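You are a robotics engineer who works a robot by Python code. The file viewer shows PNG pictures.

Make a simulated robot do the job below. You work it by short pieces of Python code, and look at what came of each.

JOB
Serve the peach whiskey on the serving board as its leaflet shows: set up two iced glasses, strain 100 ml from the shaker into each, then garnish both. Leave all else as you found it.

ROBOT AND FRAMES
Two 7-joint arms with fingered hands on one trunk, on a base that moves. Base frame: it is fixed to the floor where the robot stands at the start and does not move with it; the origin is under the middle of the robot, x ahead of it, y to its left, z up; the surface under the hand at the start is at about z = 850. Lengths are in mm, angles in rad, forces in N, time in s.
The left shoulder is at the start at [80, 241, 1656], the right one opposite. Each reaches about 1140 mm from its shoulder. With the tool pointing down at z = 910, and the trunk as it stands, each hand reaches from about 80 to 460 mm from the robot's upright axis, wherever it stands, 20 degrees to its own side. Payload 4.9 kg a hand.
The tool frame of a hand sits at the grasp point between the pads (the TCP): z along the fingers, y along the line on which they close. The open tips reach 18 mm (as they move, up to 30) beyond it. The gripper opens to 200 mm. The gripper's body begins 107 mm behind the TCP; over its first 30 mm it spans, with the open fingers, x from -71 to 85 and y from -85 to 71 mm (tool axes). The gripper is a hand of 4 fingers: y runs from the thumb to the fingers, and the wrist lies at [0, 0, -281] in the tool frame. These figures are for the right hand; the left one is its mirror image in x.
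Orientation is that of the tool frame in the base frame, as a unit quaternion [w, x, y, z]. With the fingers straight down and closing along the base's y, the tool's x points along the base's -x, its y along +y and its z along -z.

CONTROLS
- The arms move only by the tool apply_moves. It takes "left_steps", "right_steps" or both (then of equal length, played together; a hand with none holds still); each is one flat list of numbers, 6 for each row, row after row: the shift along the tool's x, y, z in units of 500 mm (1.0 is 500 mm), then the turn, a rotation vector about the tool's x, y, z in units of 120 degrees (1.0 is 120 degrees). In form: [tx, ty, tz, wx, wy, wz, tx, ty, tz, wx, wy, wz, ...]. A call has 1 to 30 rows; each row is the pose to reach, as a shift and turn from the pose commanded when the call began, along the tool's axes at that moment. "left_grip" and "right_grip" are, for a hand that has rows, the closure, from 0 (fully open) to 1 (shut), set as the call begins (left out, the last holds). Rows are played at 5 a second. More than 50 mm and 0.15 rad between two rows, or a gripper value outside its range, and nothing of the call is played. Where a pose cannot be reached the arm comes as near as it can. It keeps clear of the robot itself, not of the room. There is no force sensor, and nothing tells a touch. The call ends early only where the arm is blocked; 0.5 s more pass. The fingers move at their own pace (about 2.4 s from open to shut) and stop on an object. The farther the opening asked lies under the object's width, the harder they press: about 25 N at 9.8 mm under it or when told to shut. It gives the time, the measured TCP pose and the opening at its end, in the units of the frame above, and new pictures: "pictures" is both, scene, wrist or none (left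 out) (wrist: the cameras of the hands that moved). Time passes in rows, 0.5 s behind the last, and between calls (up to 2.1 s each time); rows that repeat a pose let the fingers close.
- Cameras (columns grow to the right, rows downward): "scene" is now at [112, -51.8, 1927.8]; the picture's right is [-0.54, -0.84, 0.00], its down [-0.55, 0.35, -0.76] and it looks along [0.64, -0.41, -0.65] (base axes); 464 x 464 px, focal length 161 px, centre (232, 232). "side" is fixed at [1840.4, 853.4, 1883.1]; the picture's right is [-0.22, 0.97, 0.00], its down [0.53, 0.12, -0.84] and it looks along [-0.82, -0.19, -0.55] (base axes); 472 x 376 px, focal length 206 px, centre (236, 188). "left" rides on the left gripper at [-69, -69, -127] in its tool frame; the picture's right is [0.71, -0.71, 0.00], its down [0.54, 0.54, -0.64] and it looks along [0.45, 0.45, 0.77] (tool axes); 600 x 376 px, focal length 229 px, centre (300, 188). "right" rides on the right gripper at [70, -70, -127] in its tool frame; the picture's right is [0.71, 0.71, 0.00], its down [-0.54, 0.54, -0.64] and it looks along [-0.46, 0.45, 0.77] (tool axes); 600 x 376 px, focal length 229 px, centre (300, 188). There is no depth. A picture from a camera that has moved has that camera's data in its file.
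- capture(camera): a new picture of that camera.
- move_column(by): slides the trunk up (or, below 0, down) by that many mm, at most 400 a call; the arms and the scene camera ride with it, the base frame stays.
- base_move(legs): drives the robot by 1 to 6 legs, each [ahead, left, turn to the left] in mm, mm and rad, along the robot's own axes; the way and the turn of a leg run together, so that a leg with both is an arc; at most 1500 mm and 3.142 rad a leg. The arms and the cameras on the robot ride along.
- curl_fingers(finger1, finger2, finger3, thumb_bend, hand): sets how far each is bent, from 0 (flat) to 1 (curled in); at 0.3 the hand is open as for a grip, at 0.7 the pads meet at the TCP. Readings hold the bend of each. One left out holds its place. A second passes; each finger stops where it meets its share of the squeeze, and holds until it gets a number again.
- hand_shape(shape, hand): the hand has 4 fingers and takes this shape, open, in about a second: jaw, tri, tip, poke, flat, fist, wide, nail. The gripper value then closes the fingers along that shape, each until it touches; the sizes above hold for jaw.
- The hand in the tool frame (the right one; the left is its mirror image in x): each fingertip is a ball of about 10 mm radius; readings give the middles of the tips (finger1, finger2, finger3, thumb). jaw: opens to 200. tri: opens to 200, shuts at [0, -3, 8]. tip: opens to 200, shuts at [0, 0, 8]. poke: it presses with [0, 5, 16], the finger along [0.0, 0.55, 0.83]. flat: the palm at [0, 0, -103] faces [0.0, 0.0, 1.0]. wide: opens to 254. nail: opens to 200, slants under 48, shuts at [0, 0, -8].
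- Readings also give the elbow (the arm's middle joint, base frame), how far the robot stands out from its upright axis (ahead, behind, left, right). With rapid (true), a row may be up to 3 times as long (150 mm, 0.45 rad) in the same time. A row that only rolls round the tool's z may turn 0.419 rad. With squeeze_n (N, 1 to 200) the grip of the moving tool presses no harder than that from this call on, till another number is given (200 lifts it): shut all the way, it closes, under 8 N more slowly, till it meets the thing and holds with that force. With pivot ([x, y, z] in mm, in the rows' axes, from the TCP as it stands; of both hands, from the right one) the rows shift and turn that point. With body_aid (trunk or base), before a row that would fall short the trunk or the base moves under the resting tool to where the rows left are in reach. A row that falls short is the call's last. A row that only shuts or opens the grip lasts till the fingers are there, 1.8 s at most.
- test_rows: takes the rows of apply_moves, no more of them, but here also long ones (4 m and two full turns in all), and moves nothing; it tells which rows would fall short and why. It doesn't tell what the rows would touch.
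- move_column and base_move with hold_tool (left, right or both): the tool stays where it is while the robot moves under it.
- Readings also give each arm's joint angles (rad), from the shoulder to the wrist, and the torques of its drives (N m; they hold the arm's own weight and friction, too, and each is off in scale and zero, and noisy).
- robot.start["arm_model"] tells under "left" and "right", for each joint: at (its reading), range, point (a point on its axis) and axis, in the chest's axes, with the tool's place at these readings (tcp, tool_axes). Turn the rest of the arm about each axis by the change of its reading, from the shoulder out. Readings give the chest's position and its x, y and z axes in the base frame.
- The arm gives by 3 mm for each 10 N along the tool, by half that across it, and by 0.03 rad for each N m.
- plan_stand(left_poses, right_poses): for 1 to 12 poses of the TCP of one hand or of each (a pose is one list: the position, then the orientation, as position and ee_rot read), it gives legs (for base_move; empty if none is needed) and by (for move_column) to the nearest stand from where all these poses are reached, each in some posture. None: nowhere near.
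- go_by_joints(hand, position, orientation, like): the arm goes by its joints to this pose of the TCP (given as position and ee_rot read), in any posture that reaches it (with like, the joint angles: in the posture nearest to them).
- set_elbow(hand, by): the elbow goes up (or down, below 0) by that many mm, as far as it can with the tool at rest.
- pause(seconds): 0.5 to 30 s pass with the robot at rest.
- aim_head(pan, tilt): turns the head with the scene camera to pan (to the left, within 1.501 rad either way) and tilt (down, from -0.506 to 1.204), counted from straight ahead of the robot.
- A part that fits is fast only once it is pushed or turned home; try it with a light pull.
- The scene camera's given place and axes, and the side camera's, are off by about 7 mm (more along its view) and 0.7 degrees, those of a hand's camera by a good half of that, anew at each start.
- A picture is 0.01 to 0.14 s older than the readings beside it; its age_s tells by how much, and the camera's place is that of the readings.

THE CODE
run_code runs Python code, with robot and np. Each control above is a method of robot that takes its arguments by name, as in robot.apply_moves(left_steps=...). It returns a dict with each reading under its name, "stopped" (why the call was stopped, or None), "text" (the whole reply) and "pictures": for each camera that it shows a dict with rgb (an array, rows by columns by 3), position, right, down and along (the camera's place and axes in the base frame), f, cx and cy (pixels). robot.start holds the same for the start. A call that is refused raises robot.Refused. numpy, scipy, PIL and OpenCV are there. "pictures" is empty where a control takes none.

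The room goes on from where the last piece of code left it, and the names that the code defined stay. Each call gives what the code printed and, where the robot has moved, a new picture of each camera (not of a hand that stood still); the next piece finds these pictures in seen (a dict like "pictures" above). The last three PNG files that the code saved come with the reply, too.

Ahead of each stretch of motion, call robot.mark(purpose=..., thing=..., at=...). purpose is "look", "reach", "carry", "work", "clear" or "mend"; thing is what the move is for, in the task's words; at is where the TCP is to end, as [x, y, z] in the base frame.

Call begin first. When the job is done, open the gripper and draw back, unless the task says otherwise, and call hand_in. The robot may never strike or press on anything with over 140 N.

Request:
begin()

```text
The code runs in /workdir/runs/start0.
time: 0.0
left_position: [496.9, -35.1, 1056.1]
left_ee_rot: [0.0, -0.001, 1.0, 0.001]
left_opening: 199.8
left_shape: jaw
left_bend: [0.3, 0.3, 0.3, 0.3]
left_fingertips: [[-110.2, 0.0, 7.5], [-0.3, 110.1, 8.1], [109.8, -0.3, 8.4], [-0.2, -110.2, 8.1]]
left_joint angles: [-0.483, 0.131, -0.113, 1.836, 0.016, -1.963, 2.173]
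left_joint torques: [1.11, 17.9, -1.7, 13.09, -0.14, -0.1, -0.09]
left_elbow: [164.5, 193.4, 1219.8]
right_position: [468.8, -489.0, 1058.2]
right_ee_rot: [0.0, 0.0, 1.0, 0.0]
right_opening: 200.1
right_shape: jaw
right_bend: [0.3, 0.3, 0.3, 0.3]
right_fingertips: [[108.8, 0.0, 8.0], [-0.2, 108.9, 8.6], [-108.1, 0.1, 8.4], [0.2, -109.2, 8.2]]
right_joint angles: [0.483, 0.051, 0.087, 1.937, -0.003, -1.986, -2.145]
right_joint torques: [0.01, 15.61, 1.11, 13.62, -0.06, 0.06, 0.06]
right_elbow: [134.4, -275.2, 1212.2]
trunk travel left (down, up): [-674.0, 166.0]
robot x, y, heading: [-2.4, 2.8, -0.002]
stands out: [617.0, 300.0, 344.0, 610.0]
chest position: [5.1, -2.2, 1655.5]
chest axes: [[1.0, 0.0, -0.0027], [0.0, 1.0, 0.0014], [0.0027, -0.0014, 1.0]]
head pan, tilt: [-0.571, 0.703]
at 0 s; pictures: scene, right, left, side
```

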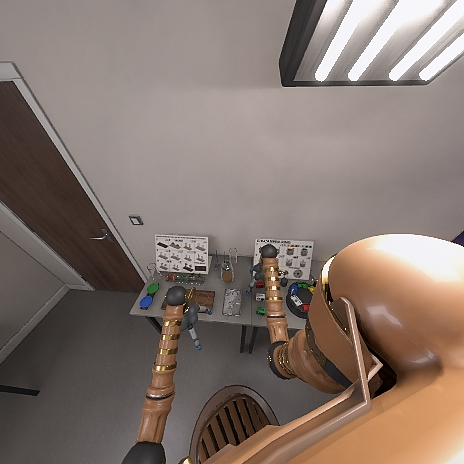

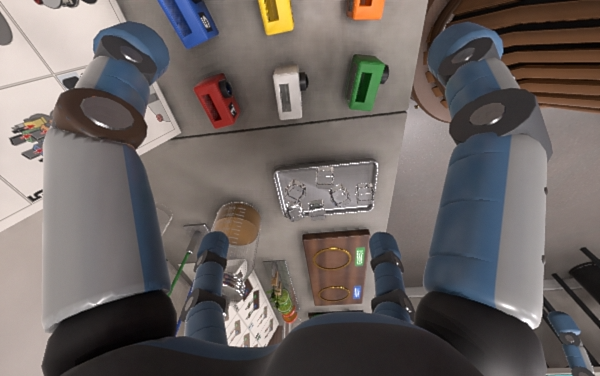

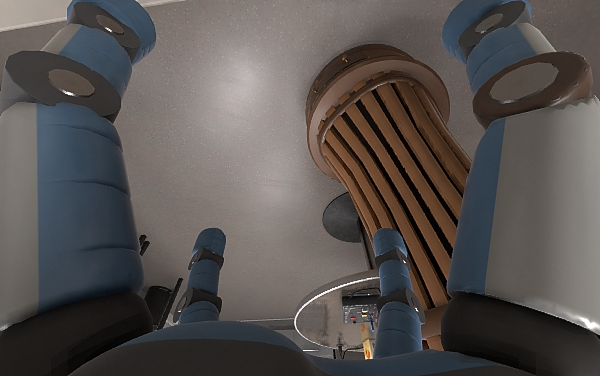

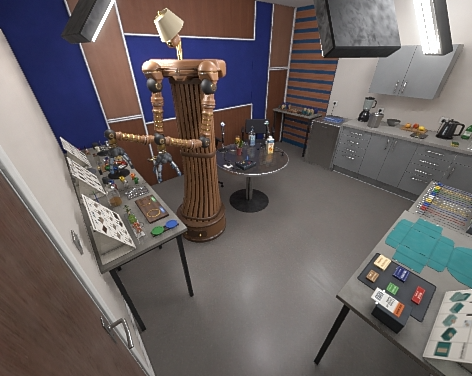

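```python
from PIL import Image
import cv2, os
print(robot.start.keys())
P=robot.start['pictures']
for k,v in P.items(): print(k,{a:(b if a!='rgb' else b.shape) for a,b in v.items()})
def crop(pic,box,s,name):
    im=Image.fromarray(pic['rgb'] if isinstance(pic,dict) else pic).crop(box)
    im=im.resize((int(im.width*s),int(im.height*s)),Image.LANCZOS); im.save(name)
crop(P['scene'],(120,220,330,340),6,'a.png')
crop(P['right'],(150,130,420,350),4,'b.png')
crop(P['side'],(50,120,200,280),6,'c.png')
print(robot.start['arm_model'])
print(os.getcwd())
```

```text
dict_keys(['stopped', 'text', 'time', 'left_position', 'left_ee_rot', 'left_opening', 'left_shape', 'left_bend', 'left_fingertips', 'left_joint angles', 'left_joint torques', 'left_elbow', 'right_position', 'right_ee_rot', 'right_opening', 'right_shape', 'right_bend', 'right_fingertips', 'right_joint angles', 'right_joint torques', 'right_elbow', 'trunk travel left (down, up)', 'robot x, y, heading', 'stands out', 'chest position', 'chest axes', 'head pan, tilt', 'pictures', 'arm_model'])
scene {'position': array([ 112. ,  -51.8, 1927.8]), 'right': array([-5.398e-01, -8.418e-01,  3.000e-04]), 'down': array([-0.546 ,  0.3499, -0.7612]), 'along': array([ 0.6407, -0.4111, -0.6485]), 'f': 160.8, 'cx': 232.0, 'cy': 232.0, 'age_s': 0.034, 'rgb': (464, 464, 3)}
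right {'position': array([ 400.6, -558.9, 1183.8]), 'right': array([-7.076e-01,  7.066e-01, -2.000e-04]), 'down': array([0.541 , 0.542 , 0.6431]), 'along': array([ 0.4545,  0.4549, -0.7659]), 'f': 228.8, 'cx': 300.0, 'cy': 188.0, 'age_s': 0.027, 'rgb': (376, 600, 3)}
left {'position': array([ 565.5, -104.7, 1181.8]), 'right': array([-0.7072, -0.707 ,  0.    ]), 'down': array([-0.5412,  0.5415,  0.6434]), 'along': array([-0.4548,  0.455 , -0.7655]), 'f': 228.8, 'cx': 300.0, 'cy': 188.0, 'age_s': 0.031, 'rgb': (376, 600, 3)}
side {'position': array([1840.4,  853.4, 1883.1]), 'right': array([-0.2221,  0.975 ,  0.    ]), 'down': array([ 0.5316,  0.1211, -0.8383]), 'along': array([-0.8174, -0.1862, -0.5452]), 'f': 205.6, 'cx': 236.0, 'cy': 188.0, 'age_s': 0.111, 'rgb': (376, 472, 3)}
{'left': {'at': [-0.48346, 0.13003, -0.11362, 1.83539, 0.01518, -1.9628, 2.17276], 'range': [[-1.8675, 1.8675], [-1.15192, 2.16421], [-2.56563, 2.56563], [0.03491, 2.56563], [-2.86234, 2.86234], [-2.00713, 2.00713], [-3.00197, 3.00197]], 'point': [[75.2, 243.4, 110.3], [75.5, 243.2, 0.0], [91.2, 235.0, -133.0], [161.9, 192.6, -437.8], [275.9, 115.0, -424.9], [489.2, -31.7, -316.4], [489.5, -31.8, -386.4]], 'axis': [[-0.0027, 0.0014, 1.0], [-0.4649, -0.8854, 0.0], [-0.1175, 0.0617, 0.9912], [-0.5614, -0.8274, -0.0151], [-0.7599, 0.5227, -0.3865], [-0.5663, -0.8242, -0.0011], [-0.0045, 0.0018, 1.0]], 'slides': [False, False, False, False, False, False, False], 'tcp': [490.5, -32.2, -597.1], 'tool_axes': [[-1.0, 0.0, -0.0045], [0.0, 1.0, -0.0018], [0.0045, -0.0018, -1.0]]}, 'right': {'at': [0.48398, 0.05044, 0.08796, 1.93679, -0.00419, -1.98549, -2.14431], 'range': [[-1.8675, 1.8675], [-1.15192, 2.16421], [-2.56563, 2.56563], [0.03491, 2.56563], [-2.86234, 2.86234], [-2.00713, 2.00713], [-3.00197, 3.00197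]], 'point': [[75.2, -238.5, 111.0], [75.5, -238.6, 0.7], [81.8, -242.0, -133.3], [131.4, -272.1, -443.7], [247.0, -346.6, -427.7], [462.3, -485.8, -313.4], [462.6, -485.9, -383.4]], 'axis': [[0.0027, -0.0014, -1.0], [-0.4652, -0.8852, 0.0], [0.0473, -0.0248, -0.9986], [-0.5411, -0.8409, -0.0047], [0.767, -0.4959, 0.4071], [-0.5426, -0.84, -0.0009], [0.0044, -0.0018, -1.0]], 'slides': [False, False, False, False, False, False, False], 'tcp': [463.5, -486.3, -594.1], 'tool_axes': [[-1.0, 0.0, -0.0044], [0.0, 1.0, -0.0018], [0.0044, -0.0018, -1.0]]}}
/workdir/runs/start0
at 0 s; pictures: a.png, b.png, c.png
```

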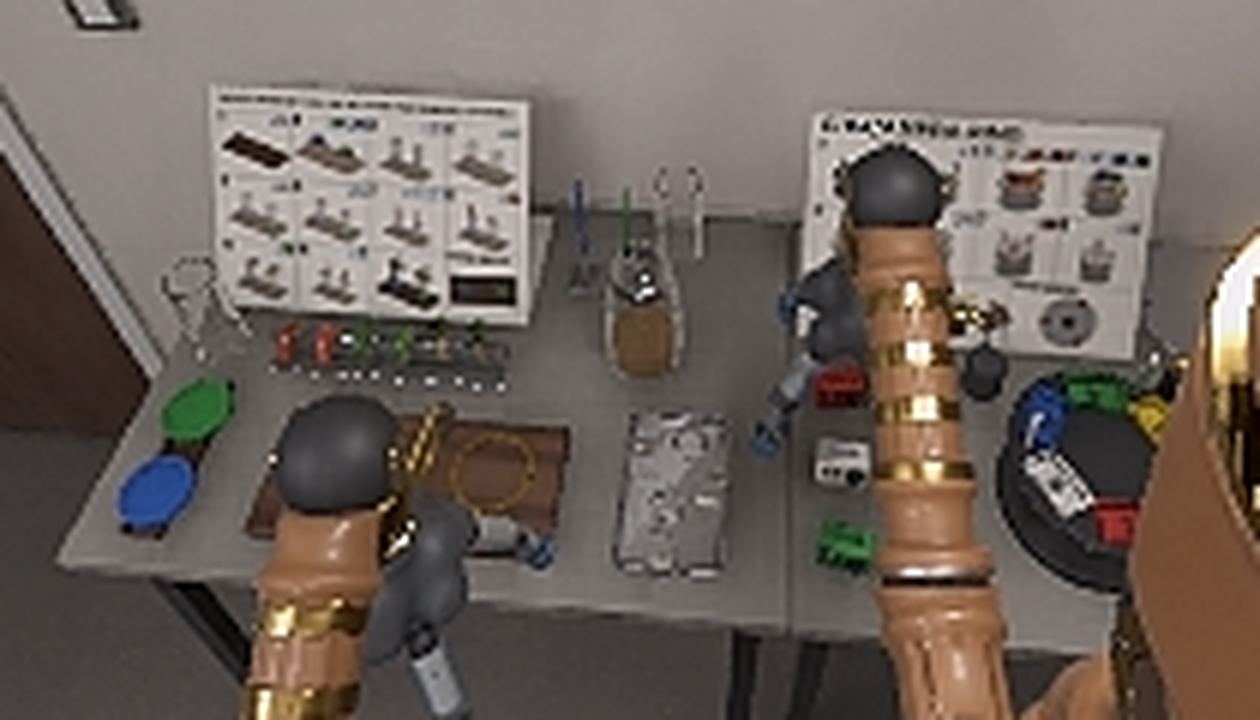

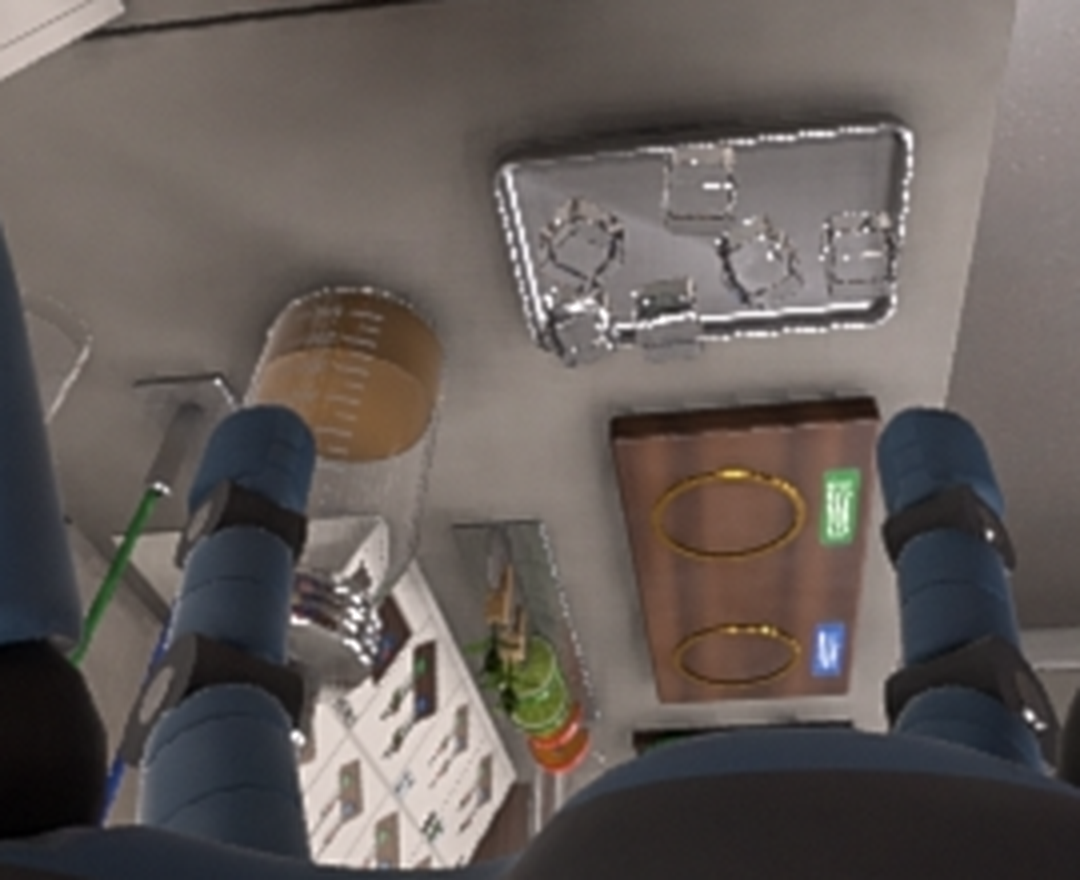

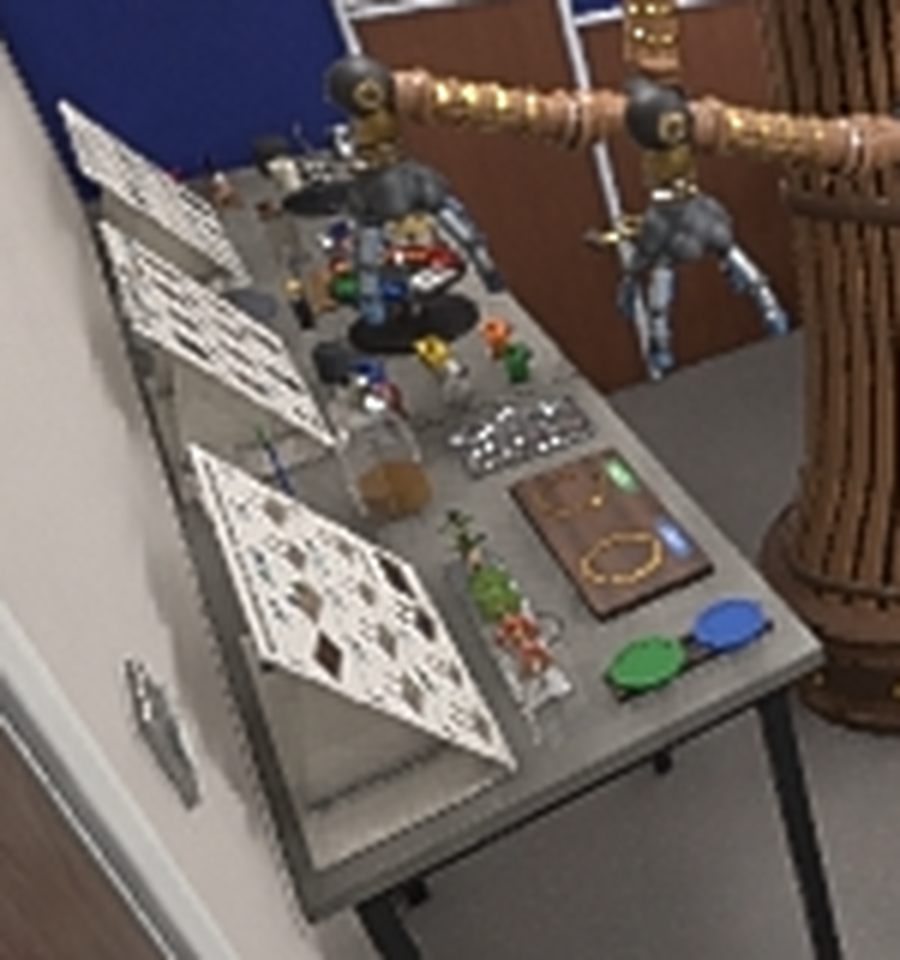

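```python
from scipy.spatial.transform import Rotation as Rot, Slerp
np.set_printoptions(precision=1,suppress=True,linewidth=160)
def ray(p,u,v):
    d=np.array(p['along'])+np.array(p['right'])*(u-p['cx'])/p['f']+np.array(p['down'])*(v-p['cy'])/p['f']
    return np.array(p['position'],float),d/np.linalg.norm(d)
def bp(p,u,v,z=850):
    o,d=ray(p,u,v); return o+d*(z-o[2])/d[2]
def proj(p,X):
    X=np.asarray(X,float)-np.array(p['position']); zz=X@np.array(p['along'])
    return np.stack([p['cx']+p['f']*(X@np.array(p['right']))/zz,p['cy']+p['f']*(X@np.array(p['down']))/zz],-1)
def tri(obs):
    A=np.zeros((3,3));b=np.zeros(3)
    for p,u,v in obs:
        o,d=ray(p,u,v);M=np.eye(3)-np.outer(d,d);A+=M;b+=M@o
    X=np.linalg.solve(A,b)
    return X,[proj(p,X)-np.array([u,v]) for p,u,v in obs]
S=P['scene'];R=P['right'];D=P['side']
def s(u,v,z=850): return bp(S,120+u/6,220+v/6,z)
def r(u,v,z=850): return bp(R,150+u/4,130+v/4,z)
def d(u,v,z=850): return bp(D,50+u/6,120+v/6,z)
for n,uv in dict(corner=(60,565),edge=(788,632),back=(800,220),blue=(157,490),green=(197,410),ringR=(492,470),tray=(670,495),shaker=(642,350),glass=(200,330),glass2=(680,260),straw=(583,290),leafL=(222,305),leafR=(525,325),rackL=(272,370),rackR=(505,385),bBL=(248,535),bTR=(570,428)).items(): print(n,s(*uv))
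print()
for n,uv in dict(edge=(1015,5),edge2=(945,400),ringR=(728,515),ringL=(737,655),tray=(700,230),shaker=(350,350),straw=(185,410),rackR=(500,522),bTR=(613,430),bBR=(878,410)).items(): print(n,r(*uv))
print()
for n,uv in dict(corner=(822,655),corner2=(310,915),blue=(728,625),green=(645,662),ringL=(620,560),shaker=(395,495),leafL=(515,768)).items(): print(n,d(*uv))
print(tri([(S,120+211/6,220+88/6),(D,50+265/6,120+660/6)]))
print(tri([(S,120+530/6,220+102/6),(D,50+192/6,120+445/6)]))
```

```text
corner [843.4 261.5 850. ]
edge [ 367.9 -357.5  850. ]
back [ 795.6 -712.5  850. ]
blue [874.6 157.3 850. ]
green [954.1  96.5 850. ]
ringR [ 690.  -174.6  850. ]
tray [ 553.6 -332.6  850. ]
shaker [ 733.2 -404.6  850. ]
glass [1071.6   67.5  850. ]
glass2 [ 828.7 -525.1  850. ]
straw [ 856.9 -385.9  850. ]
leafL [1096.8   33.7  850. ]
leafR [ 848.7 -294.6  850. ]
rackL [960.7   4.3 850. ]
rackR [ 782.4 -234.6  850. ]
bBL [766.7  82.9 850. ]
bTR [ 687.5 -275.6  850. ]

edge [ 400.4 -327.8  850. ]
edge2 [ 548.5 -136.1  850. ]
ringR [ 708.4 -134.3  850. ]
ringL [826.9  18.8 850. ]
tray [ 564.2 -327.9  850. ]
shaker [ 751.3 -396.7  850. ]
straw [ 859.4 -433.9  850. ]
rackR [ 818.2 -232.6  850. ]
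bTR [ 699.6 -248.8  850. ]
bBR [ 580.2 -155.3  850. ]

corner [887.  282.1 850. ]
corner2 [1313.5  -44.7  850. ]
blue [864.9 150.1 850. ]
green [943.5  85.5 850. ]
ringL [784.8 -44.  850. ]
shaker [ 729.  -424.5  850. ]
leafL [1115.7   34.8  850. ]
(array([1231.4,  -57.5, 1097.8]), [array([ 0.2, -0.3]), array([0.5, 0.1])])
(array([ 973.9, -391. , 1104.7]), [array([ 0. , -0.1]), array([0.2, 0. ])])
at 0 s; pictures: none, as the robot has not moved
```

```python
TH=-0.655
RT=Rot.from_euler('z',TH).as_matrix()   # table axes in base frame
def T2B(p): return RT@np.asarray(p,float)
def B2T(p): return RT.T@np.asarray(p,float)
st=dict(robot.start)
goal=T2B([160,350,0])[:2]-np.array([-2.4,2.8])
th=TH+0.002
v=Rot.from_euler('z',-th/2+0.002).as_matrix()[:2,:2]@goal/(np.sin(th/2)/(th/2))
print(v,th)
robot.mark(purpose="reach",thing="serving board and its leaflet",at=list(T2B([657,315,1056])))
st=robot.base_move(legs=[[float(v[0]),float(v[1]),th]])
print(st['text'])
st=robot.aim_head(pan=0.0,tilt=0.9)
S1=st['pictures']['scene']
print(B2T(list(st['robot x, y, heading'][:2])+[0]))
crop(S1,(132,150,332,300),6,'a.png')
```

```text
[271.8 283.3] -0.653
time: 3.0
left_position: [717.9, -146.9, 1055.5]
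left_ee_rot: [-0.001, 0.317, 0.948, 0.001]
left_opening: 199.8
left_shape: jaw
left_bend: [0.3, 0.3, 0.3, 0.3]
left_fingertips: [[-110.2, 0.0, 7.5], [-0.3, 110.1, 8.1], [109.8, -0.3, 8.4], [-0.2, -110.2, 8.1]]
left_joint angles: [-0.483, 0.131, -0.113, 1.833, 0.016, -1.963, 2.173]
left_joint torques: [0.46, 17.41, -2.0, 13.08, -0.21, -0.21, -0.06]
left_elbow: [586.7, 233.1, 1216.1]
right_position: [422.1, -493.5, 1057.8]
right_ee_rot: [-0.001, 0.318, 0.948, 0.002]
right_opening: 200.1
right_shape: jaw
right_bend: [0.3, 0.3, 0.3, 0.3]
right_fingertips: [[108.8, 0.0, 8.0], [-0.2, 108.9, 8.6], [-108.1, 0.1, 8.4], [0.2, -109.2, 8.2]]
right_joint angles: [0.483, 0.052, 0.087, 1.936, -0.005, -1.986, -2.143]
right_joint torques: [0.27, 15.04, 1.53, 14.0, -0.01, 0.06, 0.03]
right_elbow: [285.8, -120.6, 1212.4]
trunk travel left (down, up): [-674.0, 166.0]
robot x, y, heading: [339.8, 181.9, -0.652]
stands out: [618.0, 300.0, 345.0, 609.0]
chest position: [344.7, 175.9, 1655.9]
chest axes: [[0.7987, -0.6017, -0.0035], [0.6017, 0.7987, 0.0009], [0.0023, -0.0028, 1.0]]
head pan, tilt: [-0.571, 0.703]
[158.5 351.3   0. ]
at 4 s; pictures: scene, right, left, side, a.png
```

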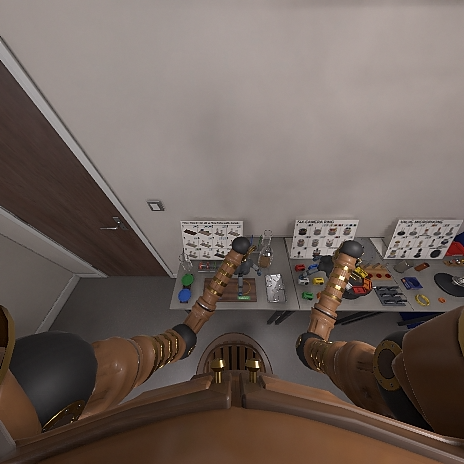

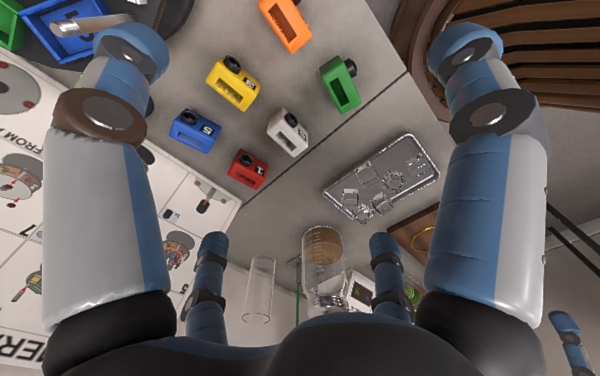

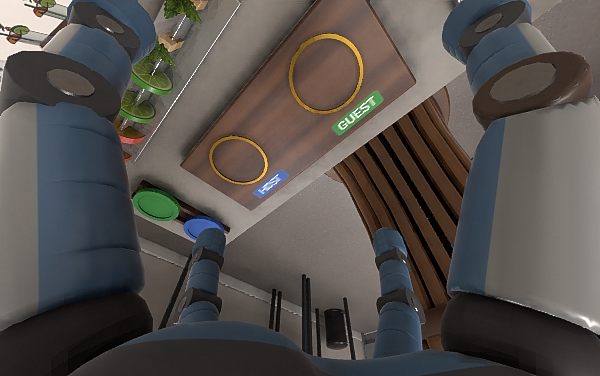

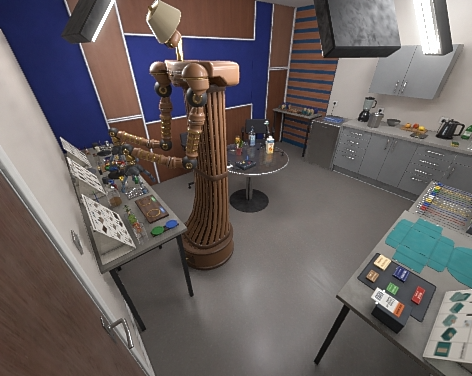

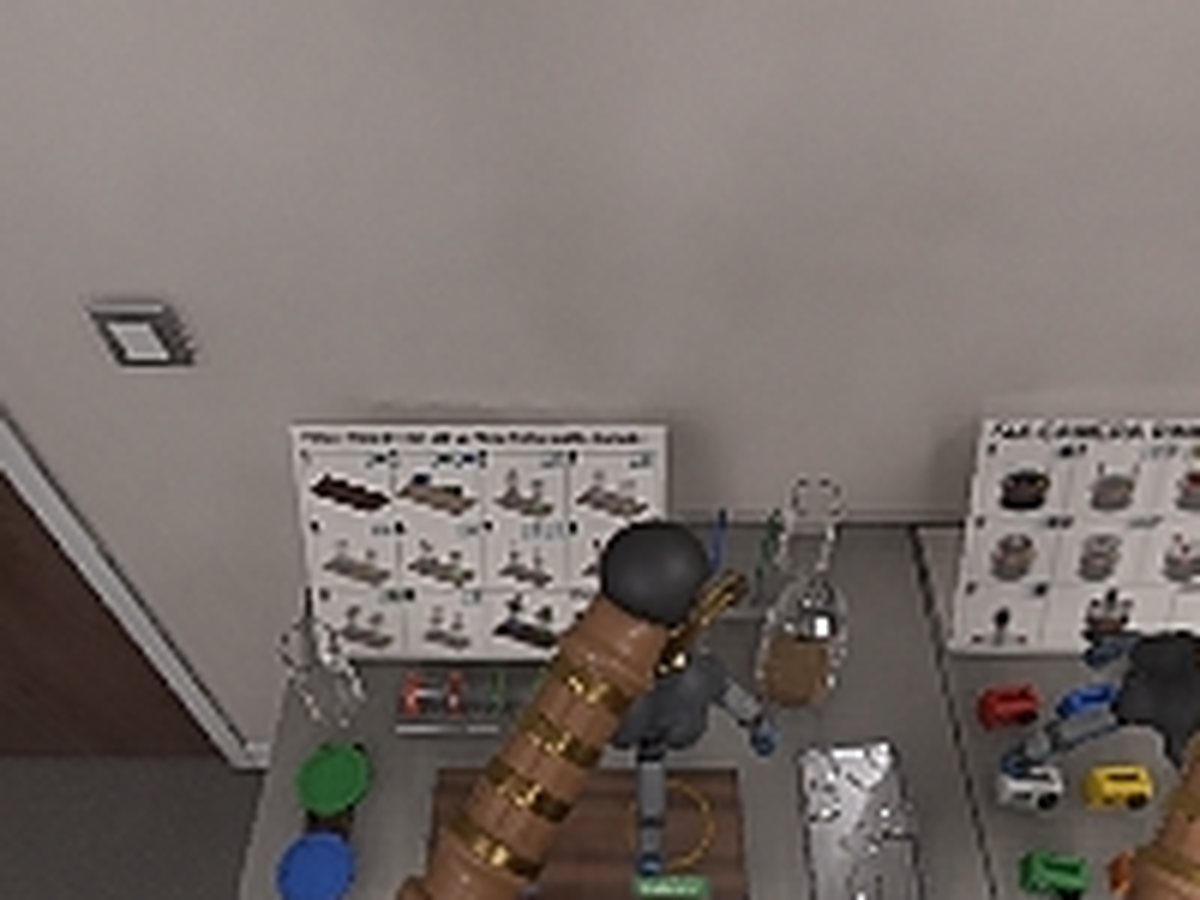

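```python
import pickle
def q2R(q): return Rot.from_quat([q[1],q[2],q[3],q[0]]).as_matrix()
def R2q(R): q=Rot.from_matrix(R).as_quat(); return [float(q[3]),float(q[0]),float(q[1]),float(q[2])]
def tp(p):
    o=dict(p)
    for k in ('position','right','down','along'): o[k]=B2T(p[k])
    return o
PIC={}
def keep(name,p): PIC[name]=tp(p); return PIC[name]
for k in P: keep(k+'0',P[k])
for k in seen: keep(k+'1',seen[k])
def meas(h,s=None):
    s=s or st
    return B2T(s[h+'_position']),RT.T@q2R(s[h+'_ee_rot'])
CMD={h:meas(h) for h in ('left','right')}
def Rz(a): return Rot.from_euler('z',a,degrees=True).as_matrix()
def Ry(a): return Rot.from_euler('y',a,degrees=True).as_matrix()
def Rx(a): return Rot.from_euler('x',a,degrees=True).as_matrix()
DOWN=np.array([[-1,0,0],[0,1,0],[0,0,-1.]])   # tool y along table Y
def down(yaz): return Rz(yaz-90)@DOWN          # tool y at azimuth yaz (deg)
def rv(Ra,Rb): return Rot.from_matrix(Ra.T@Rb).as_rotvec()
def dense(start,wps,blend=40):
    # polyline through poses, corners rounded
    pts=[start]+list(wps); Ps=[];Rs=[]
    for (p0,R0),(p1,R1) in zip(pts[:-1],pts[1:]):
        p0=np.array(p0,float);p1=np.array(p1,float);w=rv(R0,R1)
        n=max(2,int(max(np.linalg.norm(p1-p0),np.linalg.norm(w)*300)/1.0))
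        for t in np.arange(n)/n:
            Ps.append(p0+(p1-p0)*t);Rs.append(R0@Rot.from_rotvec(w*t).as_matrix())
    Ps.append(np.array(pts[-1][0],float));Rs.append(pts[-1][1])
    Ps=np.array(Ps);Q=Rot.from_matrix(np.array(Rs)).as_quat()
    for i in range(1,len(Q)):
        if Q[i]@Q[i-1]<0:Q[i]*=-1
    if blend>0 and len(wps)>1:
        A=np.hstack([Ps,Q]);B=A.copy();N=len(A)
        for i in range(N):
            k=min(int(blend),i,N-1-i);B[i]=A[i-k:i+k+1].mean(0)
        Ps=B[:,:3];Q=B[:,3:]
    return Ps,Rot.from_quat(Q)
def sample(Ps,Q,v=42,w=0.135,a0=14,a1=10,n=None):
    ds=np.maximum(np.linalg.norm(np.diff(Ps,axis=0),axis=1),(Q[:-1].inv()*Q[1:]).magnitude()*v/w)+1e-9
    s=np.r_[0,np.cumsum(ds)];L=s[-1];sm=(s[1:]+s[:-1])/2
    vel=np.minimum(v,np.minimum(np.sqrt(2*a0*sm+(a0/2)**2),np.sqrt(2*a1*(L-sm)+(a1/3)**2)))
    t=np.r_[0,np.cumsum(ds/vel)];n=n or max(1,int(np.ceil(t[-1])))
    tt=np.linspace(0,t[-1],n+1)[1:];idx=np.interp(tt,t,np.arange(len(t)))
    sl=Slerp(np.arange(len(t)),Q)
    return [(np.array([np.interp(i,np.arange(len(t)),Ps[:,k]) for k in range(3)]),sl(i).as_matrix()) for i in idx]
def plan(h,wps,blend=40,start=None,**k): return sample(*dense(start or CMD[h],wps,blend),**k)
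def rows(h,poses):
    p0,R0=CMD[h];out=[]
    for p,R in poses: out+=list(R0.T@(np.array(p)-p0)/500)+list(rv(R0,R)/np.radians(120))
    return [float(x) for x in out]
def test(h,poses):
    if len(poses)>30: poses=[poses[int(i)] for i in np.linspace(0,len(poses)-1,30)]
    o=robot.test_rows(**{h+'_steps':rows(h,poses)}); print(o['text']); return o
def show(h):
    p,R=meas(h);print(h,'at',p,'err',p-CMD[h][0],'rot err(deg)',np.degrees(CMD[h][1]@rv(CMD[h][1],R)),'open',st[h+'_opening'],st[h+'_shape'],'q',[round(x,2) for x in st[h+'_joint angles']],'elbow',B2T(st[h+'_elbow']),'t',st['time'])
def play(left=None,right=None,lg=None,rg=None,pictures='none',quiet=False,**k):
    global st
    D={h:list(x) for h,x in (('left',left),('right',right)) if x is not None}
    n=max(len(x) for x in D.values())
    for h in D: D[h]+=[D[h][-1]]*(n-len(D[h]))
    for i in range(0,n,30):
        a=dict(k)
        for h,g in (('left',lg),('right',rg)):
            if h in D:
                a[h+'_steps']=rows(h,D[h][i:i+30])
                if g is not None and i==0: a[h+'_grip']=float(g)
        st=robot.apply_moves(pictures=pictures if i+30>=n else 'none',**a)
        for h in D: CMD[h]=(np.array(D[h][i:i+30][-1][0],float),D[h][i:i+30][-1][1])
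        if st['stopped']:
            print('STOPPED',st['text']);raise RuntimeError('stopped')
    if not quiet:
        for h in D: show(h)
    return st
def mark(purpose,thing,at): robot.mark(purpose=purpose,thing=thing,at=[float(x) for x in T2B(at)])
CAMT={}
for h in ('left','right'):
    p,R=meas(h,robot.start);c=PIC[h+'0']
    CAMT[h]=(R.T@(c['position']-p),R.T@np.stack([c['right'],c['down'],c['along']],1));print(CAMT[h][0],np.round(CAMT[h][1],3).tolist())
def campose(h,p,R):
    A=R@CAMT[h][1];return dict(position=np.array(p)+R@CAMT[h][0],right=A[:,0],down=A[:,1],along=A[:,2],f=228.8,cx=300.,cy=188.)
LEAF=np.array([[1012,704,1100],[1012,283,1100],[858,283,855],[858,704,855]])
Rl=Ry(-35)@down(-45)
pl=np.array([815,493,1095.])
c=campose('left',pl,Rl);print(c,proj(c,LEAF))
pp=plan('left',[(np.array([700,400,1110.]),Ry(-12)@down(20)),(pl,Rl)]);print(len(pp));test('left',pp)
print(CMD)
```

```text
[ -68.5  -69.5 -125.8] [[0.709, 0.54, 0.454], [-0.706, 0.544, 0.454], [-0.001, -0.642, 0.766]]
[  68.2  -69.9 -125.6] [[0.708, -0.541, -0.454], [0.707, 0.542, 0.455], [0.0, -0.643, 0.766]]
{'position': array([ 662.9,  493.7, 1142.1]), 'right': array([0., 1., 0.]), 'down': array([ 0.3, -0. ,  1. ]), 'along': array([ 1. , -0. , -0.3]), 'f': 228.8, 'cx': 300.0, 'cy': 188.0} [[438.4 220.4]
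 [161.6 221.2]
 [116.2  -8.8]
 [482.6  -9.8]]
21
every row is in reach
left fingertips at the last pose, as now bent (base frame): [[853.0, -130.0, 1043.0], [954.0, -207.0, 1133.0], [1049.0, -84.0, 1132.0], [948.0, -6.0, 1043.0]]
{'left': (array([ 657.1,  319. , 1056.9]), array([[-1., -0., -0.],
       [-0.,  1.,  0.],
       [ 0.,  0., -1.]])), 'right': (array([ 635.6, -134.3, 1058.2]), array([[-1., -0., -0.],
       [-0.,  1.,  0.],
       [ 0.,  0., -1.]]))}
at 4 s; pictures: scene, side
```

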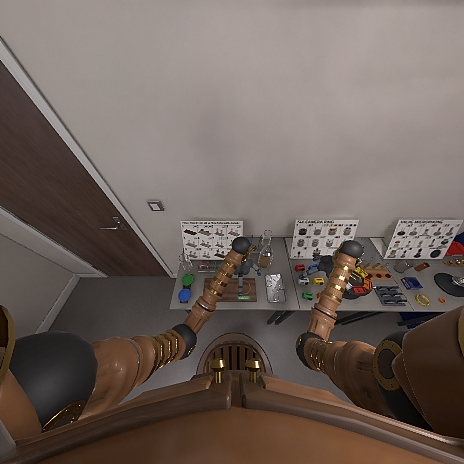

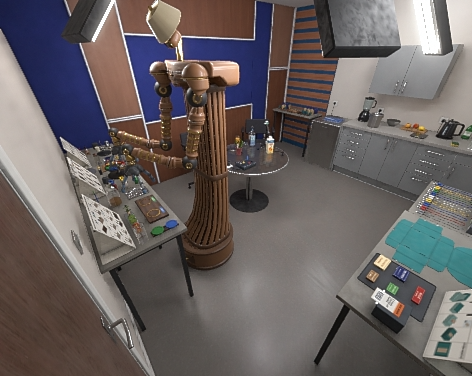

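```python
Rl=Ry(-30)@down(-45)
pl=np.array([680,420,1142.])-Rl@CAMT['left'][0];print(pl,proj(campose('left',pl,Rl),LEAF))
pp=plan('left',[(np.array([730,385,1100.]),Ry(-10)@down(10)),(pl,Rl)],w=0.145,blend=120);o=test('left',pp);print(len(pp))
if 'every row' in o['text']:
    mark('look','leaflet',pl)
    play(left=pp,pictures='both')
    c=keep('L2',st['pictures']['left']);keep('S2',st['pictures']['scene'])
    Image.fromarray(c['rgb'][::-1,::-1]).crop((100,80,480,376)).resize((1520,1184),Image.LANCZOS).save('a.png')
```

```text
[ 827.4  419.3 1081.8] [[499.4 239.6]
 [204.1 240.3]
 [181.6   8.6]
 [544.4   7.5]]
every row is in reach
left fingertips at the last pose, as now bent (base frame): [[815.0, -193.0, 1036.0], [921.0, -275.0, 1113.0], [1016.0, -152.0, 1113.0], [909.0, -70.0, 1035.0]]
20
left at [ 828.3  420.9 1080.7] err [ 0.9  1.6 -1.1] rot err(deg) [-0.3 -0.   0. ] open 199.8 jaw q [-0.17, 0.08, -0.22, 1.86, -0.17, -1.45, -0.43] elbow [ 313.5  567.5 1215.4] t 9.2
at 9 s; pictures: scene, left, side, a.png
```

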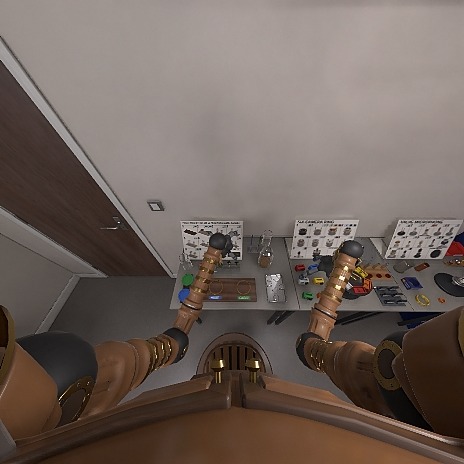

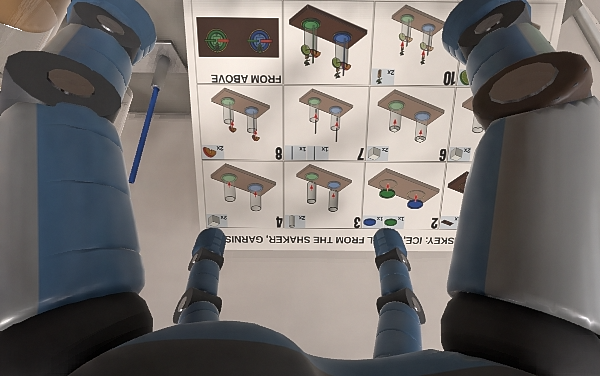

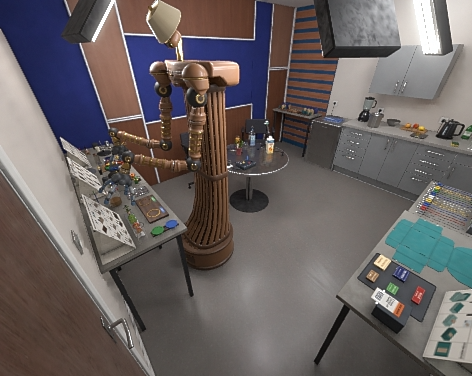

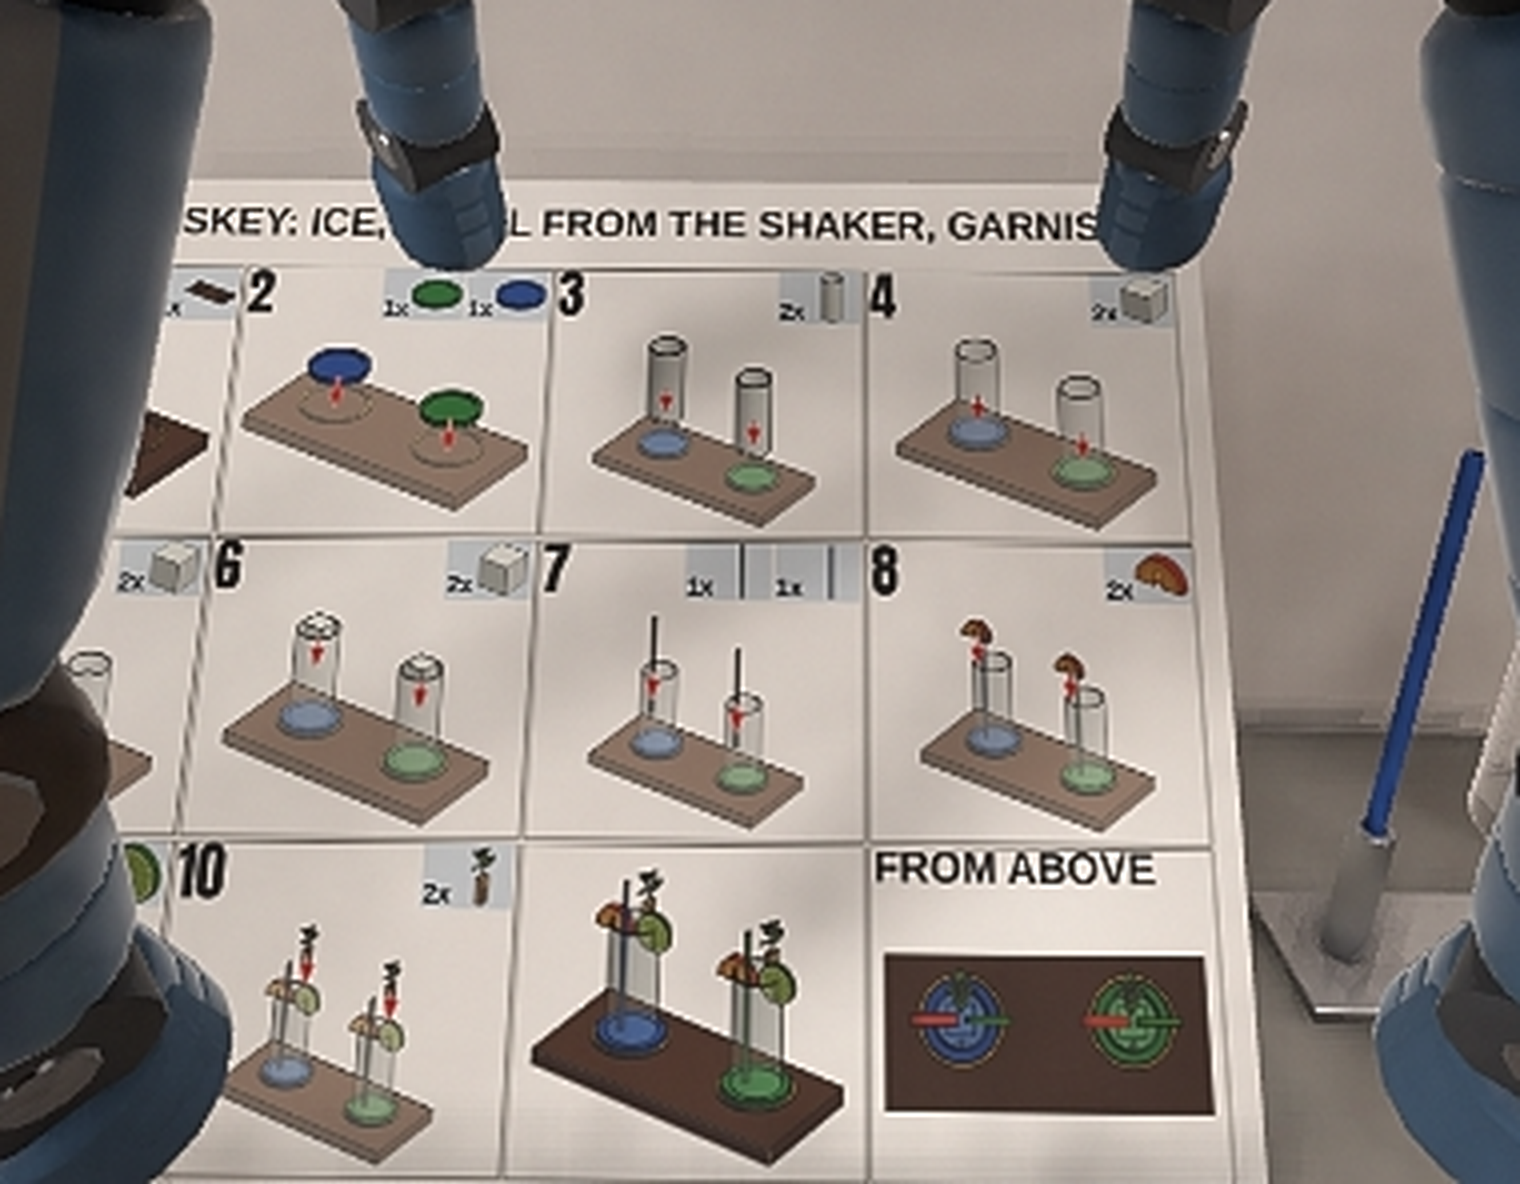

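```python
c=PIC['L2']
def planeview(c,O,ex,ey,w,h,s,name=None):
    xs,ys=np.meshgrid(np.arange(int(w*s))/s,np.arange(int(h*s))/s)
    X=np.array(O,float)+xs[...,None]*np.array(ex,float)+ys[...,None]*np.array(ey,float)
    uv=proj(c,X).astype(np.float32)-0.5
    im=cv2.remap(c['rgb'],uv[...,0],uv[...,1],cv2.INTER_CUBIC)
    if name: Image.fromarray(im).save(name)
    return im
ey=(LEAF[3]-LEAF[0])/np.linalg.norm(LEAF[3]-LEAF[0])
planeview(c,LEAF[0]+[0,-200,0]+ey*190,[0,-1,0],ey,240,110,7,'a.png')
planeview(c,LEAF[0]+[0,-200,0]+ey*100,[0,-1,0],ey,240,110,7,'b.png')
c=PIC['left1'];planeview(c,[900,760,865],[0,-1,0],[-1,0,0],600,400,2.5,'c.png')
```

```text
at 9 s; pictures: a.png, b.png, c.png
```

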